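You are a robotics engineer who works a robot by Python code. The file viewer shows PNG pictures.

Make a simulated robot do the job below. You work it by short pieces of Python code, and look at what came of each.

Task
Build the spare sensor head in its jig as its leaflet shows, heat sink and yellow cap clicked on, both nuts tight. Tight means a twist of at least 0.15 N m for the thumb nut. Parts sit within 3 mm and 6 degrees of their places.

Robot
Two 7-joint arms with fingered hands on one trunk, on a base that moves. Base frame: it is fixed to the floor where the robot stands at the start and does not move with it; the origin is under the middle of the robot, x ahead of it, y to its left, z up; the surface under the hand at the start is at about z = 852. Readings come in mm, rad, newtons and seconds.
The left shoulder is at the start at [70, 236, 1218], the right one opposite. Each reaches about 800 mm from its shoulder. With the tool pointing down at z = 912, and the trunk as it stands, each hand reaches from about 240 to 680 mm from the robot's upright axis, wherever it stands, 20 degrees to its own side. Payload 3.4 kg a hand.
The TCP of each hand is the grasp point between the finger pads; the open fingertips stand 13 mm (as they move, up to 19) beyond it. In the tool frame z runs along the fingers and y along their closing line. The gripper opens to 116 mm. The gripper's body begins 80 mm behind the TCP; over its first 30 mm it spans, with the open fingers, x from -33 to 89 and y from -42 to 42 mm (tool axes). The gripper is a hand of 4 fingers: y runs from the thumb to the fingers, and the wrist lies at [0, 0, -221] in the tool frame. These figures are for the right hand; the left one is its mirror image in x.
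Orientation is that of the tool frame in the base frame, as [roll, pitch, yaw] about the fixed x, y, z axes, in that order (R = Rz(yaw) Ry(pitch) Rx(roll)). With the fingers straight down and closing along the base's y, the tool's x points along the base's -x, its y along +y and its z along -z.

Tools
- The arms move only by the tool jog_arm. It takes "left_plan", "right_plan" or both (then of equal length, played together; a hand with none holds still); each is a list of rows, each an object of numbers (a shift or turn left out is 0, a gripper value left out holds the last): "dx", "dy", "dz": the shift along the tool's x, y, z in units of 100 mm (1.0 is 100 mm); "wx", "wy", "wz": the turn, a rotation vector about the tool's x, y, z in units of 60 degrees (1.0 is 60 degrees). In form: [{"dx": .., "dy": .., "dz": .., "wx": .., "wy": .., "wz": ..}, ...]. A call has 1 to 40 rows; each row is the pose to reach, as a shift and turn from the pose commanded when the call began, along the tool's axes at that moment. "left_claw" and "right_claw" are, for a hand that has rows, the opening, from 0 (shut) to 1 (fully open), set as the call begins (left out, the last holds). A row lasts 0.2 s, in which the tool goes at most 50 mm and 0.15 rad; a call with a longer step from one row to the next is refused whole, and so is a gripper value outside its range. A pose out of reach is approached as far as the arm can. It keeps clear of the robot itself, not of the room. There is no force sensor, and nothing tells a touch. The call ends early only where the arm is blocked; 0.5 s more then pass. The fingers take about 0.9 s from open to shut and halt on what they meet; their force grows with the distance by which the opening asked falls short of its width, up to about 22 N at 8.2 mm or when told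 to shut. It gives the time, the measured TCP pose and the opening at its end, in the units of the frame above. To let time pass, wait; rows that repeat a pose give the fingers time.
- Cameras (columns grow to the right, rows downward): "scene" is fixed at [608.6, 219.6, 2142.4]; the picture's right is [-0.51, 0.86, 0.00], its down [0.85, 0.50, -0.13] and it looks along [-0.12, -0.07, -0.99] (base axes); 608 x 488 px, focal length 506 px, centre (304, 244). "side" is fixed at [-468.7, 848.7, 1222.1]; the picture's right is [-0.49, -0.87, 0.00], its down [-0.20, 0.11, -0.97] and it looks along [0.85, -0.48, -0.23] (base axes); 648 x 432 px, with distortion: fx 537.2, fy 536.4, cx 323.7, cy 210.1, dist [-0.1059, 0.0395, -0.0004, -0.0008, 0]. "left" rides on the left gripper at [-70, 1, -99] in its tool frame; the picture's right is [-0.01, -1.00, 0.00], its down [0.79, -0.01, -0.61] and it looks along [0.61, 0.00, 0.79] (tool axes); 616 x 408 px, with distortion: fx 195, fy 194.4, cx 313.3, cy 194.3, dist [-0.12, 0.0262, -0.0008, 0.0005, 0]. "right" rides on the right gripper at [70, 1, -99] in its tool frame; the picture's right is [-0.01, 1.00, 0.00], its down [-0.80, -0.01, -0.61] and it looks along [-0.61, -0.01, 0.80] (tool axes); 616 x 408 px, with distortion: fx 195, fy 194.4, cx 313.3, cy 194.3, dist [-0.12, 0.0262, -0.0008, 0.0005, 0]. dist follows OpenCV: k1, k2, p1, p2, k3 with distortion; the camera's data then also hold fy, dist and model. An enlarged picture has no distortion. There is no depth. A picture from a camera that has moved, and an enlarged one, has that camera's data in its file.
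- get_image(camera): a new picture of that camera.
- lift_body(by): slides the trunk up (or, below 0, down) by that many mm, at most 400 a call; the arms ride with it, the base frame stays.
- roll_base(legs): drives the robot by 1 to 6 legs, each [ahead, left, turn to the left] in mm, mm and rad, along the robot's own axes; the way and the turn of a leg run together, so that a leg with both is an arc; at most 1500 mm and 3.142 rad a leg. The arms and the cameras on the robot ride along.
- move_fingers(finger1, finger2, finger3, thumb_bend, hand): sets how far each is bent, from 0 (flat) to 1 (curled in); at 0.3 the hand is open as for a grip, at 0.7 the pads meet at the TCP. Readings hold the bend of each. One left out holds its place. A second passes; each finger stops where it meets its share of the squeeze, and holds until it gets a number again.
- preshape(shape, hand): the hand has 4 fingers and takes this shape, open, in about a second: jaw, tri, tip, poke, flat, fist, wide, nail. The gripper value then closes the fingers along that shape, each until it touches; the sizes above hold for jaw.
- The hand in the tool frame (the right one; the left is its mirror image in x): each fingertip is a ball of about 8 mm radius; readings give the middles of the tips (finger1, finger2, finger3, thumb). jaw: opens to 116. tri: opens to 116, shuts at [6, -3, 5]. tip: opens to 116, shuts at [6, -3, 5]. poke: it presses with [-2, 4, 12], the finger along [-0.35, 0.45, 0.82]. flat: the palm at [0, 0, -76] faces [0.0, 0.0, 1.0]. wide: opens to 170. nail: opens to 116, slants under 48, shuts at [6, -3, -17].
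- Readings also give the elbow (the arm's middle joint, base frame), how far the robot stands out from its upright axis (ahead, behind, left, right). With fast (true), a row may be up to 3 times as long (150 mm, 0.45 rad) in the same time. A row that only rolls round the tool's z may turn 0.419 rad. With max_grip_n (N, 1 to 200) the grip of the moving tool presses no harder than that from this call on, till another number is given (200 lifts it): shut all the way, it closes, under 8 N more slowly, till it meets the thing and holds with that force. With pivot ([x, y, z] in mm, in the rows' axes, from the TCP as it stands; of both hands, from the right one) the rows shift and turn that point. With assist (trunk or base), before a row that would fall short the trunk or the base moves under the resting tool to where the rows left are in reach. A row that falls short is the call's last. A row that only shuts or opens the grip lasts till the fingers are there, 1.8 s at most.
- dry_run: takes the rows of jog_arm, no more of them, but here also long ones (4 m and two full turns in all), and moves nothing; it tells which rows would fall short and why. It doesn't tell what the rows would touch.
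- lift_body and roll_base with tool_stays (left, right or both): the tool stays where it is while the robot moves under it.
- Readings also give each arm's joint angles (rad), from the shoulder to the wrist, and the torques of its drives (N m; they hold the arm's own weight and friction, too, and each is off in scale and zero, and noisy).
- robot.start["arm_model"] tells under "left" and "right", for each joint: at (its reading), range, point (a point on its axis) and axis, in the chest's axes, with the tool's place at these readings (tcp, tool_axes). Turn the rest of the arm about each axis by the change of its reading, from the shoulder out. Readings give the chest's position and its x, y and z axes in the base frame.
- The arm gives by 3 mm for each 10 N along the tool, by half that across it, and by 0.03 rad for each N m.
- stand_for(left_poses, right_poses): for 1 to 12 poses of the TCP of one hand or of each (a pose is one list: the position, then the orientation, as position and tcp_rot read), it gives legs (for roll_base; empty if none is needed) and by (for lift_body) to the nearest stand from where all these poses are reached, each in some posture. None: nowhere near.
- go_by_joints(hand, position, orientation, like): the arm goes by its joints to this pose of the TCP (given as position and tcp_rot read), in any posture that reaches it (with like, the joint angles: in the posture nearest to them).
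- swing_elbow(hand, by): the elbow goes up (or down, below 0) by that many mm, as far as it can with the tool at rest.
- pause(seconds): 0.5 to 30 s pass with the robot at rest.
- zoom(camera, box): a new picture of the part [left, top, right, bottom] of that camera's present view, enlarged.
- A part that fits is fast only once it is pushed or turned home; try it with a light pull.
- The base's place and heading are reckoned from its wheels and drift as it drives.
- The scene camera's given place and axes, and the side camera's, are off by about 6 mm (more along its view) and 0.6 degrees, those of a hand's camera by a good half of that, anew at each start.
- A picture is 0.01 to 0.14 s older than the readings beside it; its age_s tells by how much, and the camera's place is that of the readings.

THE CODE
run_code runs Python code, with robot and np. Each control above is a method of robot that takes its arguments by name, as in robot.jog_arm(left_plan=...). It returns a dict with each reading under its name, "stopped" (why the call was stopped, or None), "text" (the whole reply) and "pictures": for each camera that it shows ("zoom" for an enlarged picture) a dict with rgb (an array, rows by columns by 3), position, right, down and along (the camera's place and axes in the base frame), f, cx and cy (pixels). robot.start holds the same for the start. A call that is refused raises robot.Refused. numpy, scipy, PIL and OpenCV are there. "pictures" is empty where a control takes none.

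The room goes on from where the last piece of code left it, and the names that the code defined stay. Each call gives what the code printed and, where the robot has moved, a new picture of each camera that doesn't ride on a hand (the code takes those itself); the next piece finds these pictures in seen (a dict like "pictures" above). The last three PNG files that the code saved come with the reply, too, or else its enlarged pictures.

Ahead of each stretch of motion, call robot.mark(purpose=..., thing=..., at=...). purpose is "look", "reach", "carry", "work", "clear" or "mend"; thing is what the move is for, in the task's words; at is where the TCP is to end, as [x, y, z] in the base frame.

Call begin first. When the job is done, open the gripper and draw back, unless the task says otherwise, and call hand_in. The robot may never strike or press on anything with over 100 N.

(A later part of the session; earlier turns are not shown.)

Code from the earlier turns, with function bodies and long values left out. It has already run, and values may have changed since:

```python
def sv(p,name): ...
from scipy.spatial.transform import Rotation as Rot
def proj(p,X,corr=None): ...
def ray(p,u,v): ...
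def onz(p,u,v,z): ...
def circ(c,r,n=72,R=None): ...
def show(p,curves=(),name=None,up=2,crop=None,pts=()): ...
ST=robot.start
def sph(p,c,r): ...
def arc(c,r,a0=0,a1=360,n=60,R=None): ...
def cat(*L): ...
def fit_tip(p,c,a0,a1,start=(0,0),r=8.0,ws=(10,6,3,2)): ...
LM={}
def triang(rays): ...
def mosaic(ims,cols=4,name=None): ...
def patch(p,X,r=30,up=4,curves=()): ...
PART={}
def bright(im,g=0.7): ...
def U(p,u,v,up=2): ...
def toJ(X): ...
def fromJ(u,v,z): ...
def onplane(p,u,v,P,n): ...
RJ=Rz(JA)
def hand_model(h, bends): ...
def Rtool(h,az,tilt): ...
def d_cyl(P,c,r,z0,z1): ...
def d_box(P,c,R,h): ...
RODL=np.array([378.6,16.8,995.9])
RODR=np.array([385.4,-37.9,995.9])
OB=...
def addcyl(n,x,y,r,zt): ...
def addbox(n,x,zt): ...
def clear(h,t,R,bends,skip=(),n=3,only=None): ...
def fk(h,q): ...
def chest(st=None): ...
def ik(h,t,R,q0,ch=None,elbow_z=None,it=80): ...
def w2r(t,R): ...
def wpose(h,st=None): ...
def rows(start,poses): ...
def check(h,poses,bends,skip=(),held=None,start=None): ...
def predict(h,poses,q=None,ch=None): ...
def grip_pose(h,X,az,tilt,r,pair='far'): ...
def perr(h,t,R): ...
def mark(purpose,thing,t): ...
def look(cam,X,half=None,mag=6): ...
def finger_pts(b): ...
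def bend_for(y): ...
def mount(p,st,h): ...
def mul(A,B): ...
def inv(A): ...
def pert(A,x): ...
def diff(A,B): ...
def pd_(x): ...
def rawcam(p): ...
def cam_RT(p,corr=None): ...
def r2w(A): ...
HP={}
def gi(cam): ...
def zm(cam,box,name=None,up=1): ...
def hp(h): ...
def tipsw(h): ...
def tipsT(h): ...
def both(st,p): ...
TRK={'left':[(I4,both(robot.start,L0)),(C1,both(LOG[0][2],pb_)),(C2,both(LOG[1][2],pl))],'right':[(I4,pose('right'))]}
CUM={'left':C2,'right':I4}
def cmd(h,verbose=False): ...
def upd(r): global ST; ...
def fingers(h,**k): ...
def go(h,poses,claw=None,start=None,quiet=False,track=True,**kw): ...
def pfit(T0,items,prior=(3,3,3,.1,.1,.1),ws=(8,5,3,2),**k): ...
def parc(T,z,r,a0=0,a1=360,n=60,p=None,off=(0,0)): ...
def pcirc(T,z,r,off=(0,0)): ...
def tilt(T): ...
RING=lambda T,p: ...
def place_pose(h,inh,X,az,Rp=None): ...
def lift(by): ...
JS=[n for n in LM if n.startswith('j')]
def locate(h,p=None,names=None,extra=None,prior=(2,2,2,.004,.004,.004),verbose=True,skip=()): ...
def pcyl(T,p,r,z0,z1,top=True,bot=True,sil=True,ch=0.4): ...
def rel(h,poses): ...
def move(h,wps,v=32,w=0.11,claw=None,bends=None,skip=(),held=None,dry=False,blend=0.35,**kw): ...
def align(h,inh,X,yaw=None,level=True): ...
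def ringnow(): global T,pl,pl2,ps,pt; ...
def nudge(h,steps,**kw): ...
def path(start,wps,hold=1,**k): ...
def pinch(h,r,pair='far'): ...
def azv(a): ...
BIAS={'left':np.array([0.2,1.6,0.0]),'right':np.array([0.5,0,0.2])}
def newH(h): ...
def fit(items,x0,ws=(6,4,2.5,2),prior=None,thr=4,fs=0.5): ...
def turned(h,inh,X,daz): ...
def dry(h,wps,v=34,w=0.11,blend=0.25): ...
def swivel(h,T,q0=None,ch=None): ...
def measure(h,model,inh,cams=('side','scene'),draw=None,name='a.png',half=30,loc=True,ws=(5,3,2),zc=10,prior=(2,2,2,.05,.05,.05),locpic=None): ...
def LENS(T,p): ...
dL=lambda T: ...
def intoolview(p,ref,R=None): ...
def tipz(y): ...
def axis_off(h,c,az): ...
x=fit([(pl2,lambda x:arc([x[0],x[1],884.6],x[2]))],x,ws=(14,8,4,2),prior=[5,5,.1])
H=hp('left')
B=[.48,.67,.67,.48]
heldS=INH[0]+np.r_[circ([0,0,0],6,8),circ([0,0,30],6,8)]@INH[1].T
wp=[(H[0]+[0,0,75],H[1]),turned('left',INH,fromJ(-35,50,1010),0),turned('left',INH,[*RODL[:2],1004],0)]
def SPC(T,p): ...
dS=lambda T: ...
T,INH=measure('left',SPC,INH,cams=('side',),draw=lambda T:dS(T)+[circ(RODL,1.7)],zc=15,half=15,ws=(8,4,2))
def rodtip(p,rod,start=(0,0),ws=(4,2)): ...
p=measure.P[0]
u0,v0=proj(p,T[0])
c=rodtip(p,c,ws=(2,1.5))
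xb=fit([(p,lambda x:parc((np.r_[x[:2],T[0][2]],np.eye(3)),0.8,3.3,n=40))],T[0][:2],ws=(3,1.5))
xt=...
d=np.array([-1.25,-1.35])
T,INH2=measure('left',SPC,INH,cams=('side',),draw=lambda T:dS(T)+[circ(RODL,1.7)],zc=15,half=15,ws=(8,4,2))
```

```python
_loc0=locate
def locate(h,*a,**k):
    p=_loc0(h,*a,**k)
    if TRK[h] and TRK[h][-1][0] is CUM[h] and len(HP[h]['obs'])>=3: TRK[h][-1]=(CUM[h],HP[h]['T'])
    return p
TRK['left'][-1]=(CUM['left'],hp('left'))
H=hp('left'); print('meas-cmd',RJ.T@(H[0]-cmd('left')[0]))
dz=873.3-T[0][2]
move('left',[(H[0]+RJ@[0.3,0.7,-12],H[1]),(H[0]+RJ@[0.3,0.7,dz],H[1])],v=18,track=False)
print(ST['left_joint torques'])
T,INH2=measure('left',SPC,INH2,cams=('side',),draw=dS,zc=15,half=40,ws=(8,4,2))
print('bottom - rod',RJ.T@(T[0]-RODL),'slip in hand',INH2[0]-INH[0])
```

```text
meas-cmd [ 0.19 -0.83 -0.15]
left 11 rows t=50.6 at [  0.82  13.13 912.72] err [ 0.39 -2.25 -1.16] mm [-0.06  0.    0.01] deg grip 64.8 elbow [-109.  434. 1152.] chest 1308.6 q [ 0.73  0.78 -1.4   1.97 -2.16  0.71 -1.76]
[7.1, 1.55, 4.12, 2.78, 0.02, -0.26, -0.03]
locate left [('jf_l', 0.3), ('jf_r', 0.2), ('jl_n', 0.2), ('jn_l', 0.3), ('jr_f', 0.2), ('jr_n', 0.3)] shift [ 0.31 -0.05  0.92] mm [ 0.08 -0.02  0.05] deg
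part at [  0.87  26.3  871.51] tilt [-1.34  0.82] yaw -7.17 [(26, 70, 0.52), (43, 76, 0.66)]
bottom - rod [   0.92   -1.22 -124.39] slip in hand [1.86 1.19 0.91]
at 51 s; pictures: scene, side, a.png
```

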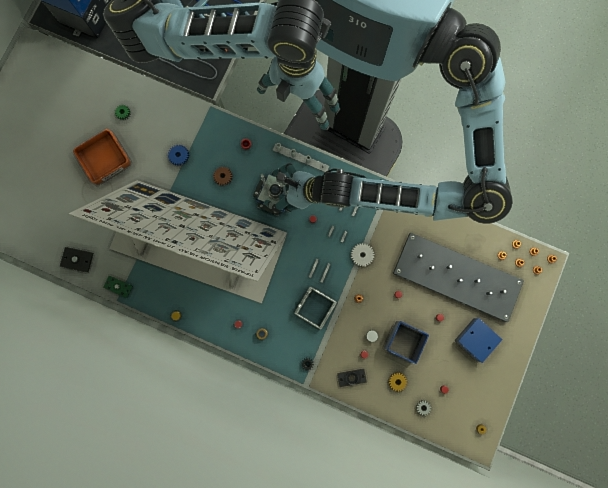

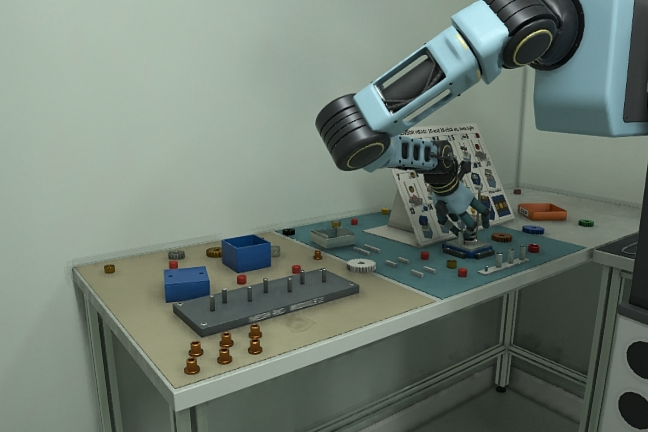

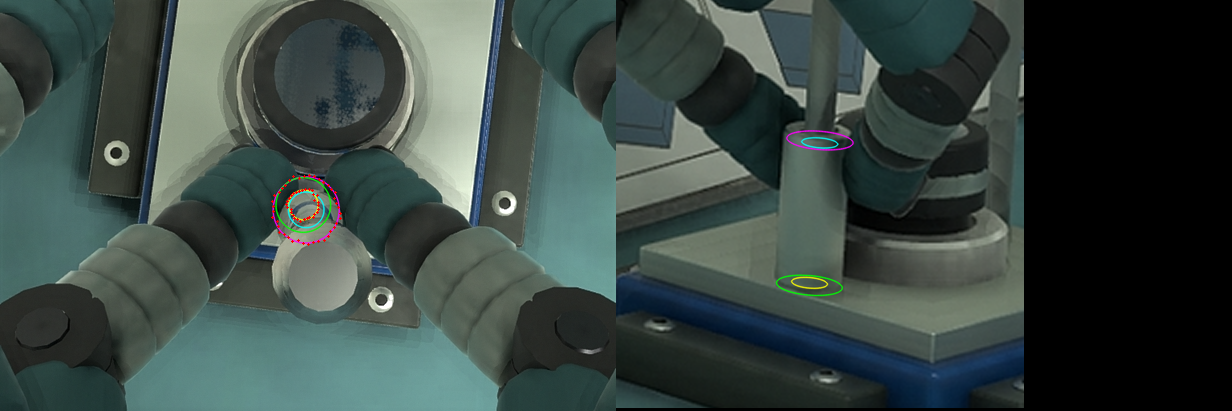

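```python
mark('clear','spacer (step 4)',hp('left')[0]+azv(97)*70)
fingers('left',finger2=0.6,finger3=0.6)
OB.pop('sp4'); addcyl('spL',*RODL[:2],6.1,903)
for j4 in (0.1,0.4,0.6,0.8,1.0,2.3,2.5):
    pts_=fk('left',[0.5,0.5,-0.5,j4,-1,1,-1])[2]; print(j4,np.linalg.norm(pts_[5]-pts_[1]).round(0),end='; ')
q1=zm('side',[500,20,648,160]); sv(show(q1),'a.png'); q3=zm('scene',[250,0,480,150]); sv(show(q3),'b.png')
def p6(T): t,R=w2r(*T); return [*map(float,t),*map(float,Rot.from_matrix(R).as_euler('xyz'))]
mg=(np.r_[PART['mount'][:2],866],Rtool('left',123.25,0)); mp=(fromJ(0,0,1020),Rtool('left',90,0))
print(robot.stand_for(left_poses=[p6(mg),p6(mp)])['text'])
```

```text
t 51.7 bend [0.48, 0.6, 0.6, 0.48] tips [[-18.9, 40.2, 4.7], [19.0, 22.8, 5.2], [18.8, -22.8, 3.8], [-18.8, -39.7, 4.9]] w 64.8
0.1 579.0; 0.4 577.0; 0.6 568.0; 0.8 554.0; 1.0 534.0; 2.3 289.0; 2.5 238.0; legs: [[150.0, 150.0, 0.0], [0.0, 0.0, -0.262]]
by: 0.0
at 52 s; pictures: scene, side, a.png, b.png
```

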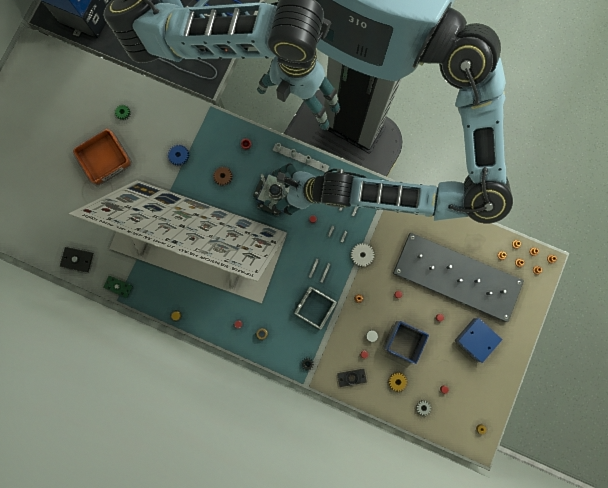

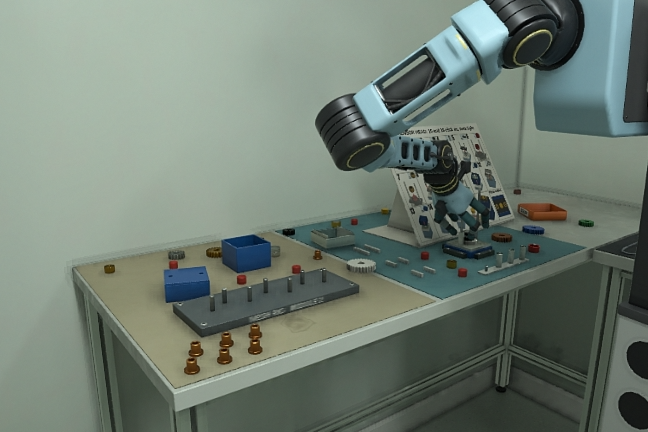

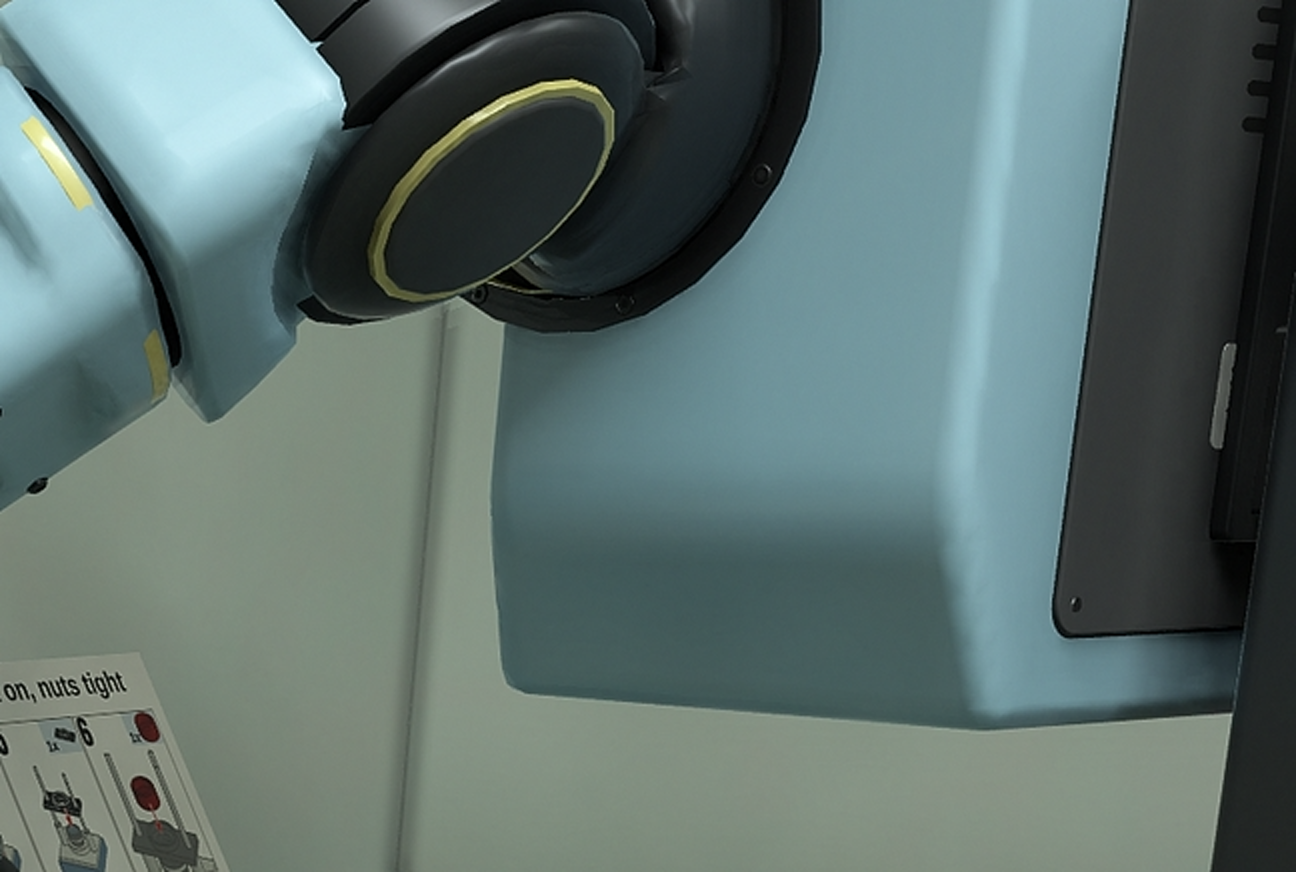

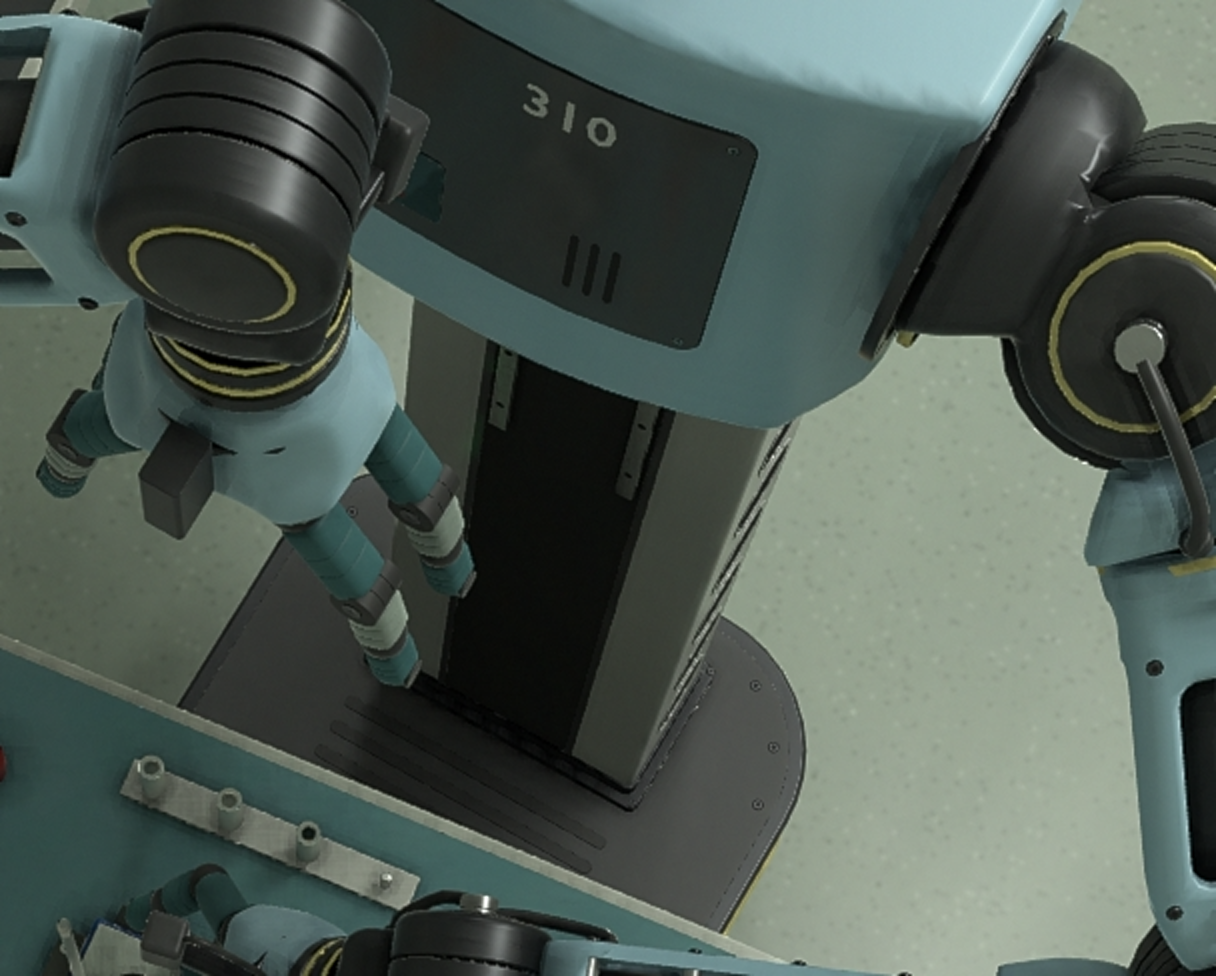

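```python
print('chest corner',triang([ray(q1,*U(q1,512,688)),ray(q3,*U(q3,775,428))]),'rear',onplane(q1,*U(q1,985,727),[0,130,0],np.array([0,1.,0])))
def pathn(start,wps,n,**k):
    """the same path in exactly n rows (waits at the end)"""
    pp=path(start,wps,**k); assert len(pp)<=n,(len(pp),n); return pp+[pp[-1]]*(n-len(pp))
def move2(wl,wr,vl=30,vr=30,w=0.11,cl=None,cr=None,dry=False,bl=None,br=None,skip=(),delay_r=0,delay_l=0,**kw):
    pl_=[hp('left')]*delay_l+path(hp('left'),wl,v=vl,w=w); pr_=[hp('right')]*delay_r+path(hp('right'),wr,v=vr,w=w); n=max(len(pl_),len(pr_))
    pl_+= [pl_[-1]]*(n-len(pl_)); pr_+=[pr_[-1]]*(n-len(pr_))
    ql,Cl=rel('left',pl_); qr,Cr=rel('right',pr_)
    if bl: print('L clear',check('left',pl_,bl,skip=skip,start=hp('left'))[:3])
    if br: print('R clear',check('right',pr_,br,skip=skip,start=hp('right'))[:3])
    a=dict(left_plan=rows(Cl,ql),right_plan=rows(Cr,qr))
    if dry:
        ML=hand_model('left',bl or [.3]*4)[::7]; MR=hand_model('right',br or [.3]*4)[::7]; dm=1e9
        for (t1,R1),(t2,R2) in zip(pl_,pr_):
            A_=t1+ML[:,:3]@R1.T; B_=t2+MR[:,:3]@R2.T; dm=min(dm,(np.linalg.norm(A_[:,None]-B_[None],axis=2)-ML[:,3][:,None]-MR[:,3][None]).min())
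        print(n,'hands apart %.0f'%dm,robot.dry_run(**a)['text'][:420]); 
        for h,pp in (('left',pl_),('right',pr_)):
            qq,e,pts=predict(h,pp); print(h,qq,round(e,1),'elbow',toJ(r2w((pts[3],np.eye(3)))[0]).round(0))
        return
    if cl is not None: a['left_claw']=float(cl)
    if cr is not None: a['right_claw']=float(cr)
    r=upd(robot.jog_arm(**a,**kw))
    for h,C,q in (('left',Cl,ql),('right',Cr,qr)):
        CUM[h]=mul(CUM[h],mul(inv(C),q[-1])); T=hp(h)
        if r.get('stopped') or 'short' in r['text']: print(r['text'][:600]); TRK[h]=[]
        TRK[h].append((CUM[h],T))
        print(h,n,'rows t=%.1f'%ST['time_s'],'at',toJ(T[0]),'err',pd_(diff(T,q[-1])),'grip',ST[h+'_grip_width'],'elbow',toJ(ST[h+'_elbow']).round(0),'chest',ST['chest position'][2],'q',np.array(ST[h+'_joint angles']))
    return r
locate('left',verbose=False); locate('right'); H=hp('left')
wl=[(H[0]+azv(97)*10+[0,0,4],H[1]),(H[0]+azv(97)*75+[0,0,25],H[1]),(fromJ(130,350,1000),Rtool('left',123,0))]
gR=grip_pose('right',np.r_[PART['sp1'][:2],879.3],-97,40,6.1)
wr=[(gR[0]+[10,-30,150],gR[1]),(gR[0]+[0,0,32],gR[1])]
move2(wl,wr,bl=[.48,.6,.6,.48],br=[.48]*4,dry=True,w=0.12)
gp=grip_pose('right',fromJ(0,-27.5,897.5),-97,40,6.1)
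print(dry('right',wr+[gR,(gR[0]+[0,0,60],gR[1]),(gp[0]+[0,0,150],gp[1]),gp],v=45,w=.14))
```

```text
chest corner [ 101.23  134.68 1156.03] rear [ -28.    130.   1155.83]
locate right [('jf_l', 0.2), ('jf_r', 0.1), ('jn_l', 0.2), ('jn_r', 0.1), ('jr_f', 0.1), ('jr_n', 0.1)] shift [-0.19  0.65  0.25] mm [ 0.08 -0.03  0.03] deg
L clear [(7.8, 'spL', 0, [19.0, 23.0, 5.0]), (10.5, 'rodL', 0, [-33.0, 2.0, -77.0]), (11.3, 'lens', 0, [19.0, -23.0, 5.0])]
R clear [(35.8, 'sp1', 21, [-19.0, 40.0, 5.0]), (46.3, 'jigbars', 21, [-19.0, 40.0, 5.0]), (46.4, 'base', 21, [-19.0, 40.0, 5.0])]
23 hands apart 163 every row is in reach
left fingertips at the last pose, as now bent (base frame): [[511.0, 364.0, 996.0], [473.0, 381.0, 996.0], [438.0, 352.0, 997.0], [450.0, 312.0, 996.0]]
right fingertips at the last pose, as now bent (base frame): [[338.0, -38.0, 938.0], [338.0, -67.0, 913.0], [206.0, -68.0, 913.0], [206.0, -38.0, 938.0]]
left [ 1.11  1.17 -1.27  1.71 -1.76  1.47 -1.93] 0.0 elbow [-129.  507. 1259.]
right [ 0.61  1.09 -1.41  2.28 -2.04  0.7  -2.08] 13.9 elbow [-276. -426. 1187.]
(28, 'right hand would fall short: row 13 (row 13: joint 4 at its end (1 is at the shoulder); short by 10.0 mm and 0.07 rad; another posture of the arm reaches the last pose; with assist the robot looks for a place from which the rows are in reach)')
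at 52 s; pictures: scene, side, 346_zoom.png, 348_zoom.png
```

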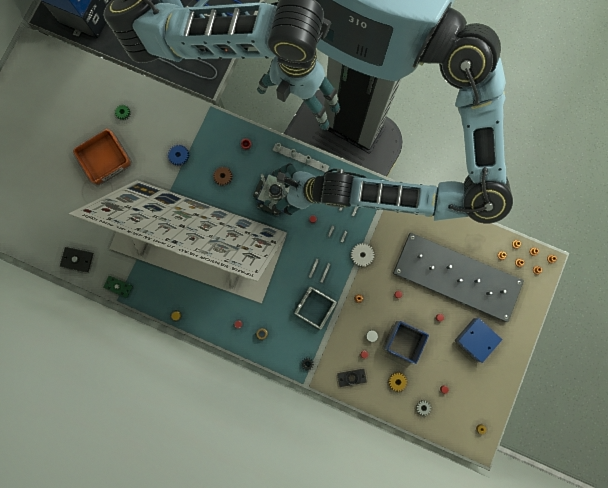

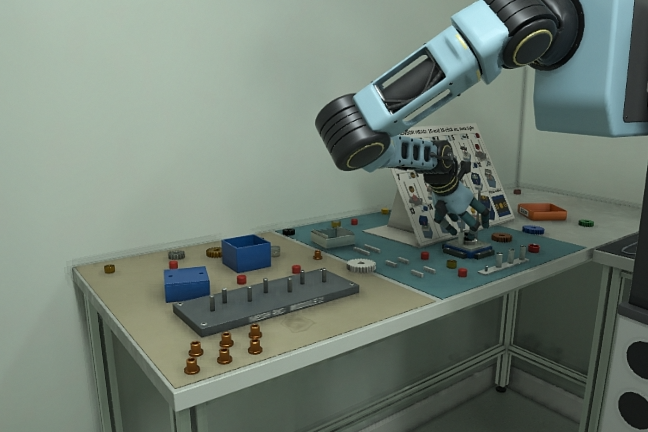

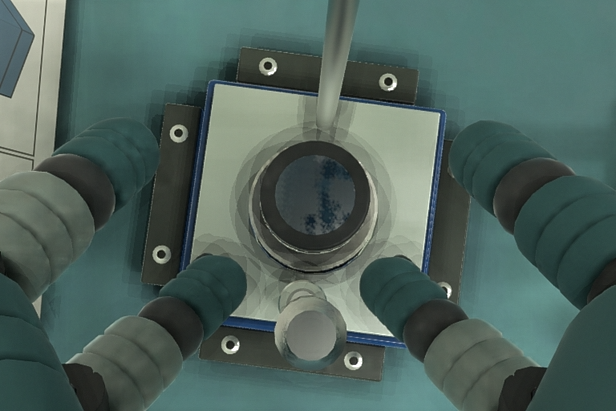

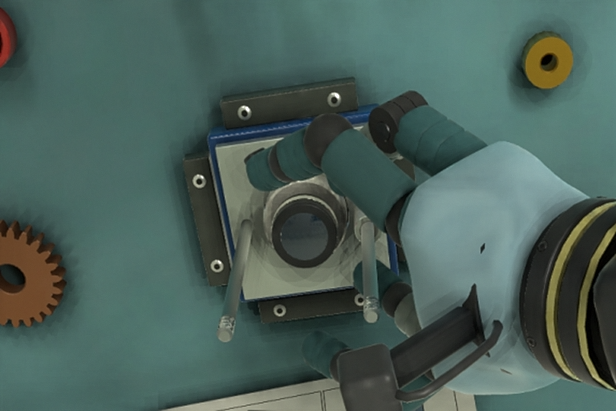

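```python
wr=[(gR[0]+[45,-35,140],gR[1]),(gR[0]+[0,0,32],gR[1])]
move2(wl,wr,bl=[.48,.6,.6,.48],br=[.48]*4,dry=True,w=0.12)
mark('reach','second spacer (step 4)',gR[0])
move2(wl,wr,w=0.12,cr=0.5)
pl=locate('right',look('right',fromJ(-20,0,863),half=75))
pl2=look('right',PART['sp1'][:3],half=20); x0=PART['sp1']
x=fit([(pl2,lambda x:arc([x[0],x[1],884.6],x[2]))],[*x0[:2],6.1],ws=(14,8,4,2),prior=[5,5,.1]); print(x,x[:2]-x0[:2],fit.info,ST['right_fingertips'])
tw=tipsw('right'); pl3=look('right',tw.mean(0),half=45); t,R=hp('right')
for i,rg_ in ((0,(160,280)),(1,(160,280)),(2,(260,380)),(3,(260,380))):
    cc,xx=fit_tip(pl3,tw[i],*rg_,ws=(8,4,2)); print(i,R.T@(cc-t),fit.info)
mosaic([show(pl,[LM[n] for n in JS],up=1),show(pl2,[circ([x[0],x[1],884.6],x[2])],up=1),show(pl3,[sph(pl3,t_,8) for t_ in tw],up=1)],2,'a.png');
```

```text
L clear [(7.8, 'spL', 0, [19.0, 23.0, 5.0]), (10.5, 'rodL', 0, [-33.0, 2.0, -77.0]), (11.3, 'lens', 0, [19.0, -23.0, 5.0])]
R clear [(35.8, 'sp1', 21, [-19.0, 40.0, 5.0]), (39.7, 'rodR', 17, [19.0, 40.0, 5.0]), (46.3, 'jigbars', 21, [-19.0, 40.0, 5.0])]
23 hands apart 159 every row is in reach
left fingertips at the last pose, as now bent (base frame): [[511.0, 364.0, 996.0], [473.0, 381.0, 996.0], [438.0, 352.0, 997.0], [450.0, 312.0, 996.0]]
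right fingertips at the last pose, as now bent (base frame): [[338.0, -38.0, 938.0], [338.0, -67.0, 913.0], [206.0, -68.0, 913.0], [206.0, -38.0, 938.0]]
left [ 1.11  1.17 -1.27  1.71 -1.76  1.47 -1.93] 0.0 elbow [-129.  507. 1259.]
right [ 0.6   1.09 -1.4   2.28 -2.04  0.7  -2.08] 0.0 elbow [-277. -425. 1186.]
left 23 rows t=57.6 at [129.64 349.6  999.65] err [ 0.08 -1.7  -0.68] mm [ 0.01 -0.16 -0.38] deg grip 64.8 elbow [-131.  509. 1260.] chest 1310.3 q [ 1.09  1.18 -1.25  1.72 -1.77  1.47 -1.92]
right 23 rows t=57.6 at [-114.09  -33.05  929.6 ] err [-0.01 -2.29  0.21] mm [ 0.04 -0.   -0.17] deg grip 56.5 elbow [-268. -425. 1203.] chest 1310.3 q [ 0.75  1.11 -1.55  2.29 -2.04  0.64 -2.04]
locate right [('jf_l', 0.1), ('jl_n', 0.2), ('jn_l', 0.1)] shift [-0.75  0.21 -0.68] mm [-0.01 -0.01  0.07] deg
[272.73 -65.73   6.2 ] [-0.01 -0.05] [(51, 60, 0.21)] [[19.4, 37.0, 5.2], [-18.6, 36.4, 5.1], [-19.3, -37.5, 4.9], [18.6, -36.5, 3.9]]
0 [18.74 37.04  4.86] [(30, 30, 0.39)]
1 [-18.77  37.03   4.73] [(30, 30, 0.46)]
2 [-19.16 -37.16   5.14] [(29, 30, 0.45)]
3 [ 18.88 -36.47   4.05] [(28, 30, 0.26)]
at 58 s; pictures: scene, side, a.png
```

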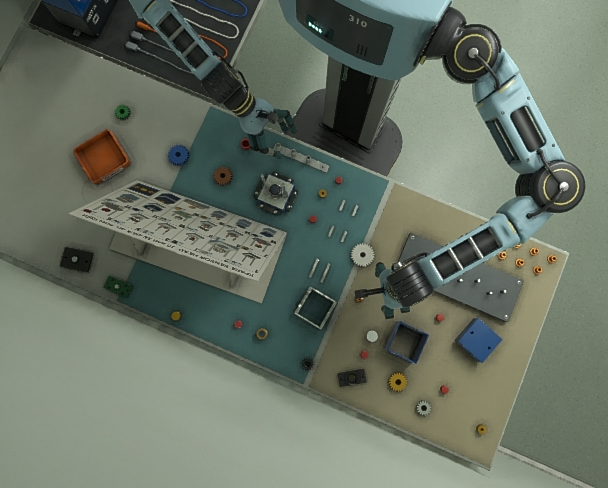

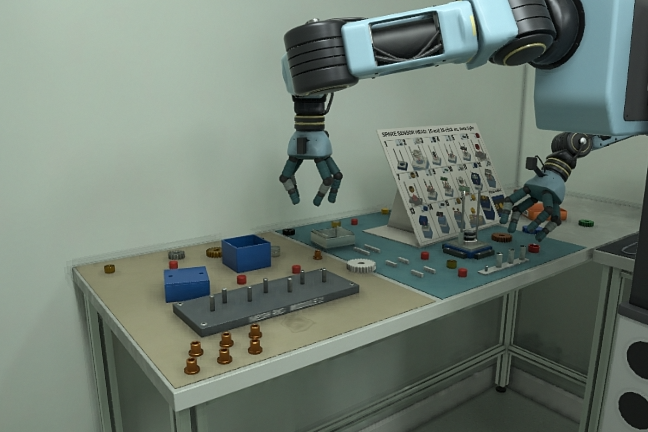

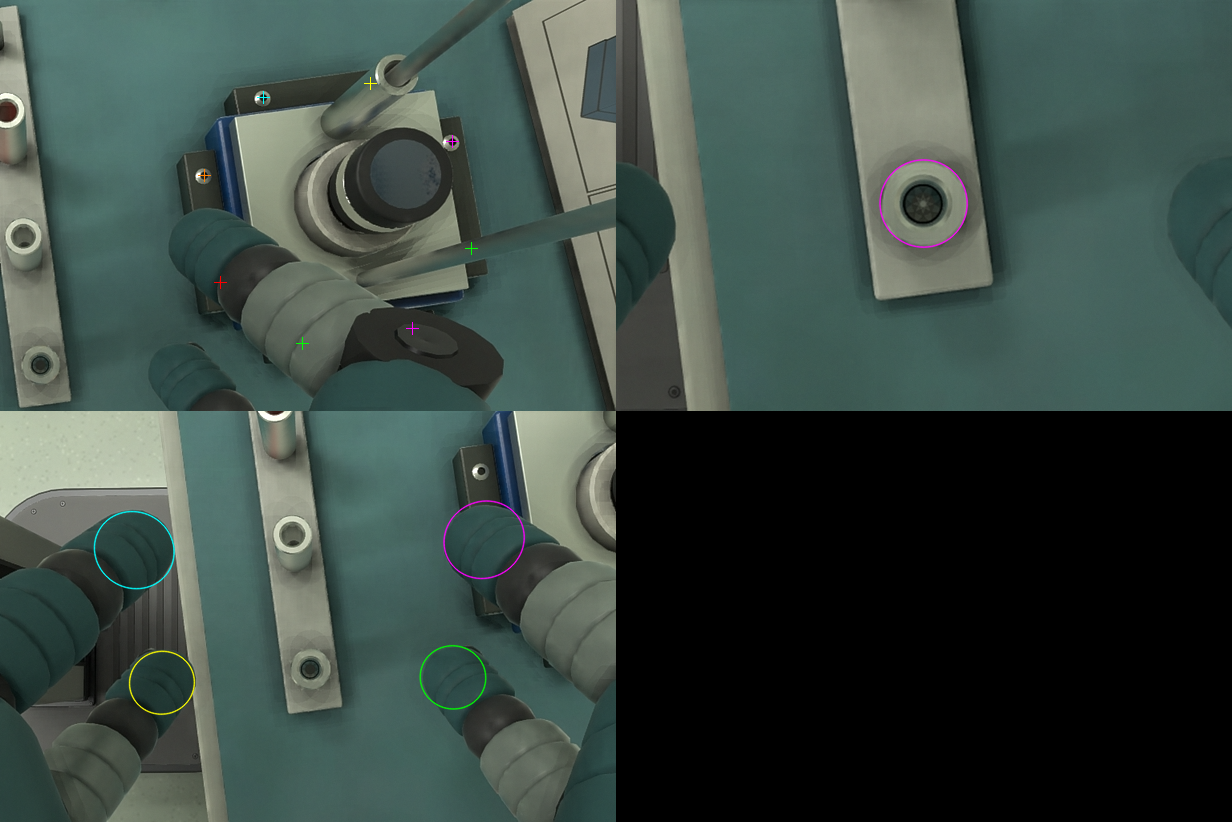

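```python
def pick_spacer(h,key,x,az):
    g=grip_pose(h,np.r_[x[:2],879.3],az,40,6.1)
    move(h,[g],v=12)
    locate(h,look(h,fromJ(-20,0,863),half=75))
    p=look(h,PART[key][:3],half=20)
    x=fit([(p,lambda x:arc([x[0],x[1],884.6],x[2]))],x,ws=(14,8,4,2),prior=[5,5,.1]); o=axis_off(h,x,az); print(x,fit.info,o)
    assert abs(o[0]-0.7)<1.2 and abs(o[1])<1.5
    fingers(h,finger2=0.7,finger3=0.7)
    p3=look(h,PART[key][:3],half=15)
    x=fit([(p3,lambda x:cat(arc([x[0],x[1],884.9],6.1),arc([x[0],x[1],885.2],4.15)))],x[:2],ws=(10,5,2)); print(x,fit.info)
    show(p3,[circ([x[0],x[1],884.9],6.1)],'c.png',up=1)
    return mul(inv(hp(h)),(np.array([x[0],x[1],855.6]),np.eye(3)))
INH=pick_spacer('right','sp1',x,-97)
B=[.5,.67,.67,.5]; H=hp('right')
heldS=INH[0]+np.r_[circ([0,0,0],6,8),circ([0,0,30],6,8)]@INH[1].T
wp=[(H[0]+[0,0,70],H[1]),turned('right',INH,fromJ(-25,-40,1018),0),turned('right',INH,[*RODR[:2],1016],0),turned('right',INH,[*RODR[:2],1003],0)]
move('right',wp,v=26,bends=B,held=heldS,skip=('sp1','table'),dry=True);
```

```text
right 7 rows t=59.2 at [-113.46  -29.38  897.2 ] err [0.13 0.98 0.34] mm [ 0.18 -0.02 -0.13] deg grip 56.5 elbow [-263. -419. 1188.] chest 1310.3 q [ 0.7   1.06 -1.58  2.19 -2.06  0.58 -2.08]
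locate right [('jl_n', 0.2), ('jn_l', 0.2), ('jr_f', 0.1)] shift [ 0.1  -0.67 -1.4 ] mm [-0.02 -0.02  0.06] deg
[272.9  -65.57   6.19] [(54, 60, 0.17)] [ -0.03   0.31 879.6 ]
t 60.6 bend [0.5, 0.66, 0.66, 0.5] tips [[19.4, 37.0, 5.2], [-18.7, 13.2, 6.0], [-18.3, -13.2, 6.6], [18.6, -36.5, 3.9]] w 58.3
[273.09 -64.88] [(53, 120, 0.39)]
clear [(7.7, 'held:rodR', 12), (25.6, 'rodR', 12, [-19.0, 12.0, 5.0]), (27.8, 'sp2', 0, [19.0, -37.0, 5.0]), (29.3, 'held:sp2', 0)]
14 every row is in reach [ 1.06  0.91 -1.34  2.11 -1.6   0.94 -2.09] 0.0 elbow [-195. -405. 1223.]
at 61 s; pictures: scene, side, c.png
```

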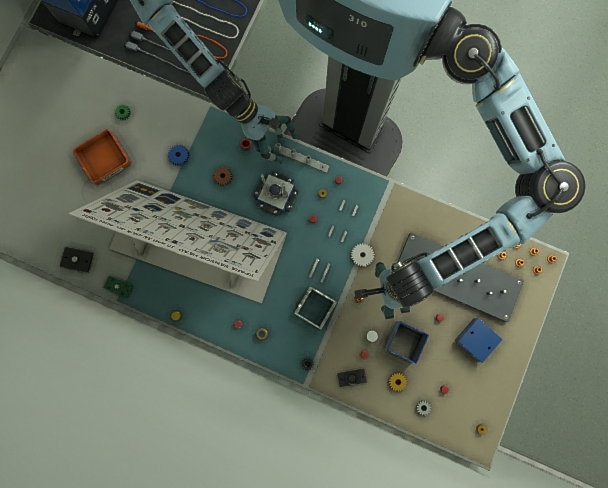

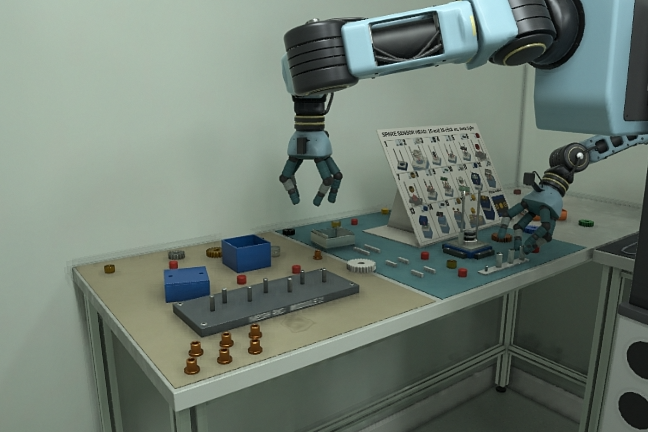

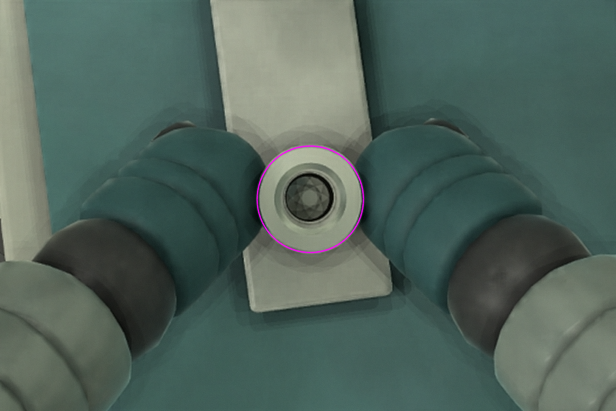

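```python
mark('carry','second spacer (step 4)',turned('right',INH,[*RODR[:2],873],0)[0])
move('right',wp,v=26)
def over_rod(h,rod,inh):
    T,inh=measure(h,SPC,inh,cams=('side',),draw=lambda T:dS(T)+[circ(rod,1.7)],zc=15,half=15,ws=(8,4,2))
    p=measure.P[0]; best=None
    for du in (-1,0,1):
        for dv in (-1,0,1):
            c=rodtip(p,rod,start=(du,dv),ws=(5,2.5,1.5)); sc=fit.info[0][0]
            if best is None or sc>best[0]: best=(sc,c)
    c=best[1]; print('rod tip seen at',RJ.T@(c-rod),best[0],'shift needed',RJ.T@(c-T[0]),'meas-cmd',RJ.T@(hp(h)[0]-cmd(h)[0]),ST[h+'_joint torques'],ST[h+'_fingertips'][1:3])
    sv(patch(p,T[0],r=70,up=4,curves=[circ(c,1.78),pcirc(T,.8,3.3),pcirc(T,29.6,4.15)]),'b.png')
    return T,inh,RJ.T@(c-T[0])
T,INH,d=over_rod('right',RODR,INH)
```

```text
right 14 rows t=63.8 at [   1.48  -16.98 1045.05] err [0.2  0.24 1.27] mm [ 0.15 -0.04 -0.11] deg grip 58.3 elbow [-196. -407. 1225.] chest 1306.5 q [ 1.07  0.93 -1.35  2.12 -1.59  0.94 -2.09]
locate right [('jf_l', 0.3), ('jf_r', 0.4), ('jl_f', 0.2), ('jl_n', 0.4), ('jn_l', 0.2), ('jr_n', 0.7)] shift [-0.27  0.58 -1.54] mm [-0.01 -0.01  0.07] deg
part at [   0.16  -27.07 1002.58] tilt [ 0.48 -0.15] yaw -7.01 [(40, 70, 0.37), (49, 76, 0.4)]
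rod tip seen at [-0.6   0.89  0.  ] 38 shift needed [-0.82  0.35 -6.68] meas-cmd [ 0.02  0.5  -0.18] [8.46, 2.2, 5.44, 2.47, 0.0, -0.58, -0.02] [[-18.9, 11.6, 5.6], [-18.7, -12.0, 5.6]]
at 64 s; pictures: scene, side, a.png, b.png
```

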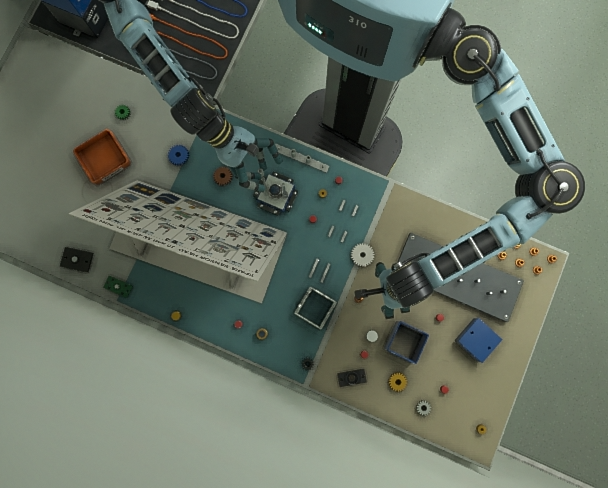

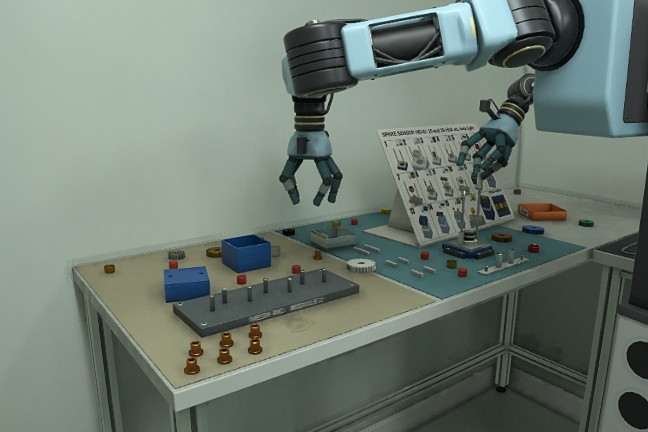

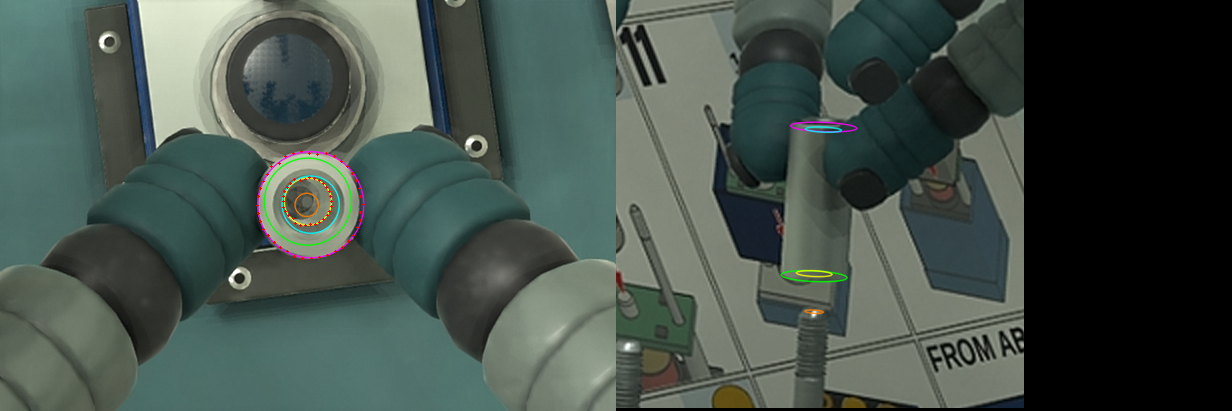

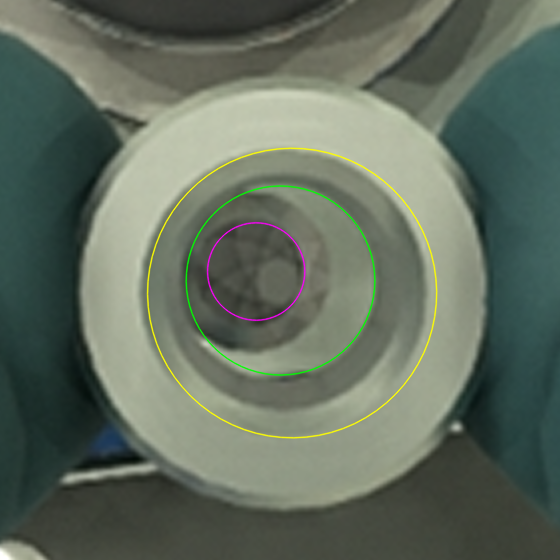

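```python
def thread_spacer(h,T,d,inh,seat):
    q0=ST[h+'_joint torques'][5]; d=np.array(d[:2])*0.8; z0=T[0][2]
    nudge(h,[[*d,-1],[*d,-3],[*d,-6],[*d,-10],[*d,-14],[*d,-17],[*d,-17]])
    q1=ST[h+'_joint torques'][5]; print('wrist torque',q0,q1)
    T2,inh2=measure(h,SPC,inh,cams=('side',),draw=dS,zc=15,half=15,ws=(8,4,2),name='b.png'); print('slip',inh2[0]-inh[0])
    assert abs(q1-q0)<0.3 and abs(T2[0][2]-(z0-17))<1.8
    H=hp(h); dz=seat+0.2-T2[0][2]; dxy=-(T2[1][:2,2]*24)*0.7
    move(h,[(H[0]+[*dxy,-12],H[1]),(H[0]+[*dxy,dz],H[1])],v=18,track=False)
    print(ST[h+'_joint torques'])
    locate(h,look(h,fromJ(0,0,865),half=66)); T3=mul(hp(h),inh2); print('bottom at',toJ(T3[0]))
    ps=look('side',T3[0]+[0,0,15]); sv(patch(ps,T3[0]+[0,0,15],r=120,up=3,curves=[circ([*T3[0][:2],seat],6.1),circ([*T3[0][:2],seat+29.6],6.1)]),'a.png')
thread_spacer('right',T,d,INH,873.0)
```

```text
right 7 rows t=65.3 at [   0.52  -15.72 1026.5 ] err [-0.18  0.85 -0.19] mm [ 0.11 -0.03 -0.11] deg grip 58.3 elbow [-198. -405. 1216.] chest 1306.5 q [ 1.04  0.92 -1.37  2.1  -1.62  0.91 -2.1 ]
wrist torque -0.58 -0.54
locate right [('jf_l', 0.2), ('jf_r', 0.4), ('jl_f', 0.1), ('jl_n', 0.5), ('jn_l', 0.3), ('jr_n', 0.6)] shift [ 0.22 -0.28 -0.63] mm [-0.04 -0.02  0.03] deg
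part at [ -0.97 -26.59 985.01] tilt [1.17 0.14] yaw -9.81 [(47, 70, 0.46), (43, 76, 0.46)]
slip [ 0.12 -0.57  0.01]
right 11 rows t=67.7 at [ -0.61 -16.41 915.1 ] err [-0.91 -0.11  0.53] mm [ 0.09  0.05 -0.07] deg grip 58.3 elbow [-204. -386. 1173.] chest 1306.5 q [ 0.86  0.83 -1.46  1.88 -1.71  0.73 -2.29]
[8.27, 2.27, 4.79, 3.34, 0.1, -0.36, -0.05]
locate right [('jf_l', 0.2), ('jf_r', 0.3), ('jl_f', 0.0), ('jl_n', 1.1), ('jn_r', 0.3), ('jr_n', 0.2)] shift [ 0.22 -0.08 -0.81] mm [-0.09 -0.08  0.03] deg
bottom at [ -2.09 -27.11 873.44]
at 68 s; pictures: scene, side, b.png, a.png
```

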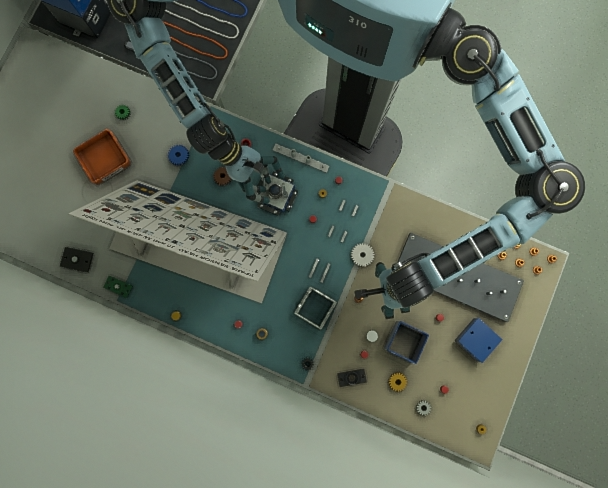

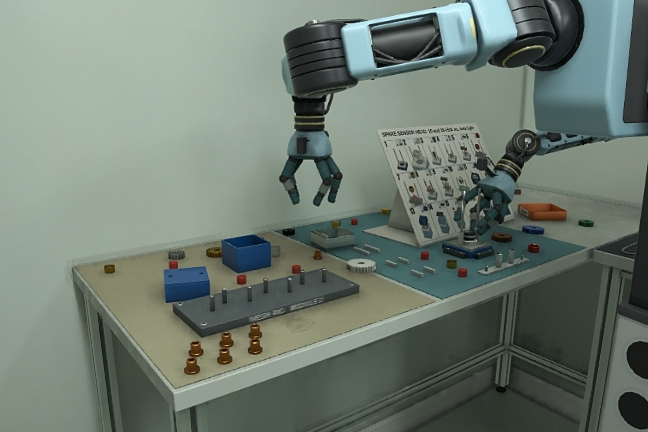

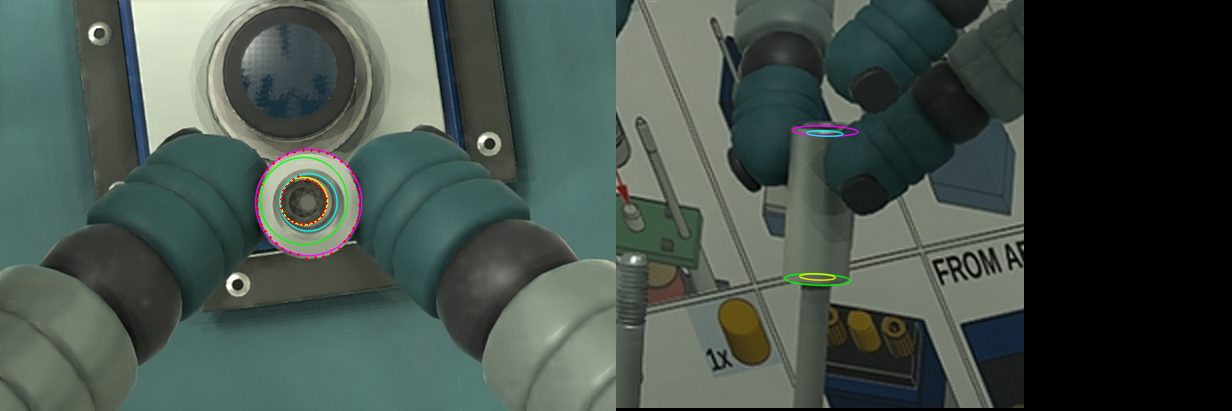

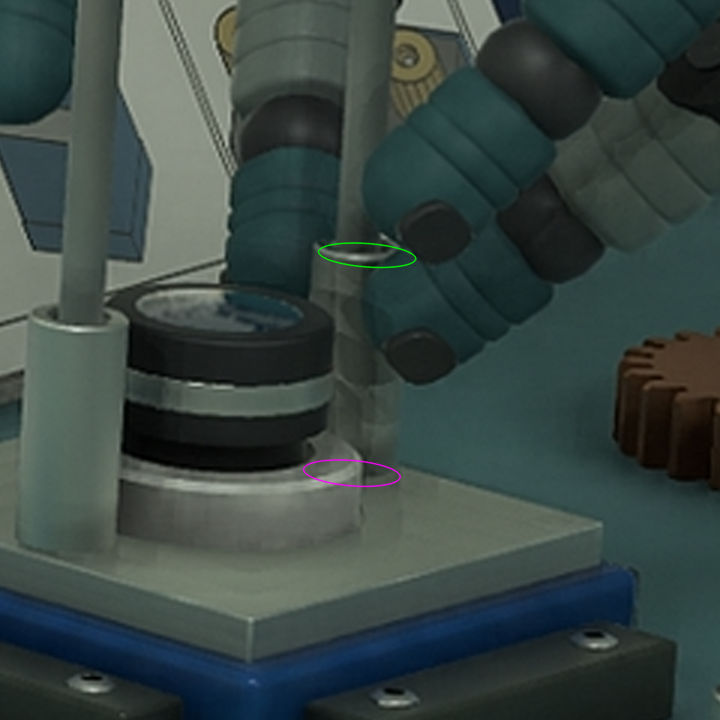

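```python
mark('clear','second spacer (step 4)',hp('right')[0]+azv(-97)*70)
fingers('right',finger2=0.56,finger3=0.56)
OB.pop('sp1'); addcyl('spR',*RODR[:2],6.1,903)
BIAS['right']=BIAS['right']+[0,0,-0.8]; TRK['right']=TRK['right'][-4:]
def tipz(y): return 6.6 if y<14 else 7.2
B=[.5,.56,.56,.5]; H=hp('right'); rd=np.r_[PART['red'][:2],861.4]
g=grip_pose('right',rd,-100,50,13.1); print(clear('right',*g,B,skip=('red',),n=3))
gp=grip_pose('right',fromJ(0,0,921),-100,50,13.1); print(clear('right',*gp,[.5,.63,.63,.5],n=3))
wp=[(H[0]+azv(-97)*10+[0,0,4],H[1]),(H[0]+azv(-97)*65+[0,0,12],H[1]),(g[0]+[0,0,34],g[1])]
move('right',wp,v=26,bends=B,dry=True)
mark('reach','red cup (step 6)',g[0])
move('right',wp,v=26)
locate('right',look('right',fromJ(-20,0,863),half=75))
pl2=look('right',PART['red'][:3],half=25); x0=PART['red']
T0=(np.r_[x0[:2],852.],np.eye(3))
def shifted(T0,x): return pert(T0,[x[0],x[1],0,0,0,0])
x=fit([(pl2,lambda x:cat(parc(shifted(T0,x),11.6,x[2],100,260,40,pl2),parc(shifted(T0,x),0.3,x[2],-50,50,20,pl2)))],[0,0,13.0],ws=(14,8,4,2),prior=[5,5,.2]); print(x,fit.info)
T=shifted(T0,x); show(pl2,[pcirc(T,11.6,x[2]),pcirc(T,.3,x[2]),pcirc(T,12,9.5),pcirc(T,5,9.5)],'a.png');
```

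```text
t 68.9 bend [0.5, 0.56, 0.56, 0.5] tips [[19.4, 37.0, 5.2], [-19.0, 27.9, 5.3], [-19.3, -28.7, 3.8], [18.6, -36.5, 3.9]] w 58.3
[(2.7, 'table', [-19.0, 28.0, 5.0]), (36.9, 'o12', [-19.0, 41.0, -21.0]), (56.6, 'jigbars', [19.0, 37.0, 5.0])]
[(13.1, 'rodR', [21.0, 6.0, -77.0]), (14.9, 'lens', [-19.0, 18.0, 5.0]), (20.8, 'rodL', [-19.0, -18.0, 5.0])]
clear [(12.2, 'rodR', 0, [33.0, 2.0, -77.0]), (12.5, 'spR', 0, [-19.0, 28.0, 5.0]), (17.3, 'lens', 0, [-19.0, -28.0, 5.0]), (17.8, 'base', 0, [-19.0, 28.0, 5.0])]
11 every row is in reach [ 0.33  1.3  -1.12  2.07 -1.21  0.57 -2.98] 1.2 elbow [-324. -445. 1217.]
right 11 rows t=71.5 at [ -89.39 -120.54  915.43] err [-0.42 -1.13  0.7 ] mm [-0.07  0.03  0.13] deg grip 58.3 elbow [-317. -448. 1226.] chest 1309.2 q [ 0.43  1.31 -1.23  2.06 -1.17  0.55 -3.01]
locate right [('jf_l', 0.1), ('jf_r', 0.1), ('jn_l', 0.2), ('jn_r', 0.1), ('jr_f', 0.1), ('jr_n', 0.2)] shift [-0.07  0.26 -0.56] mm [-0.08 -0.05  0.04] deg
[-0.17  0.13 13.12] [(60, 60, 0.17)]
at 71 s; pictures: scene, side, a.png
```

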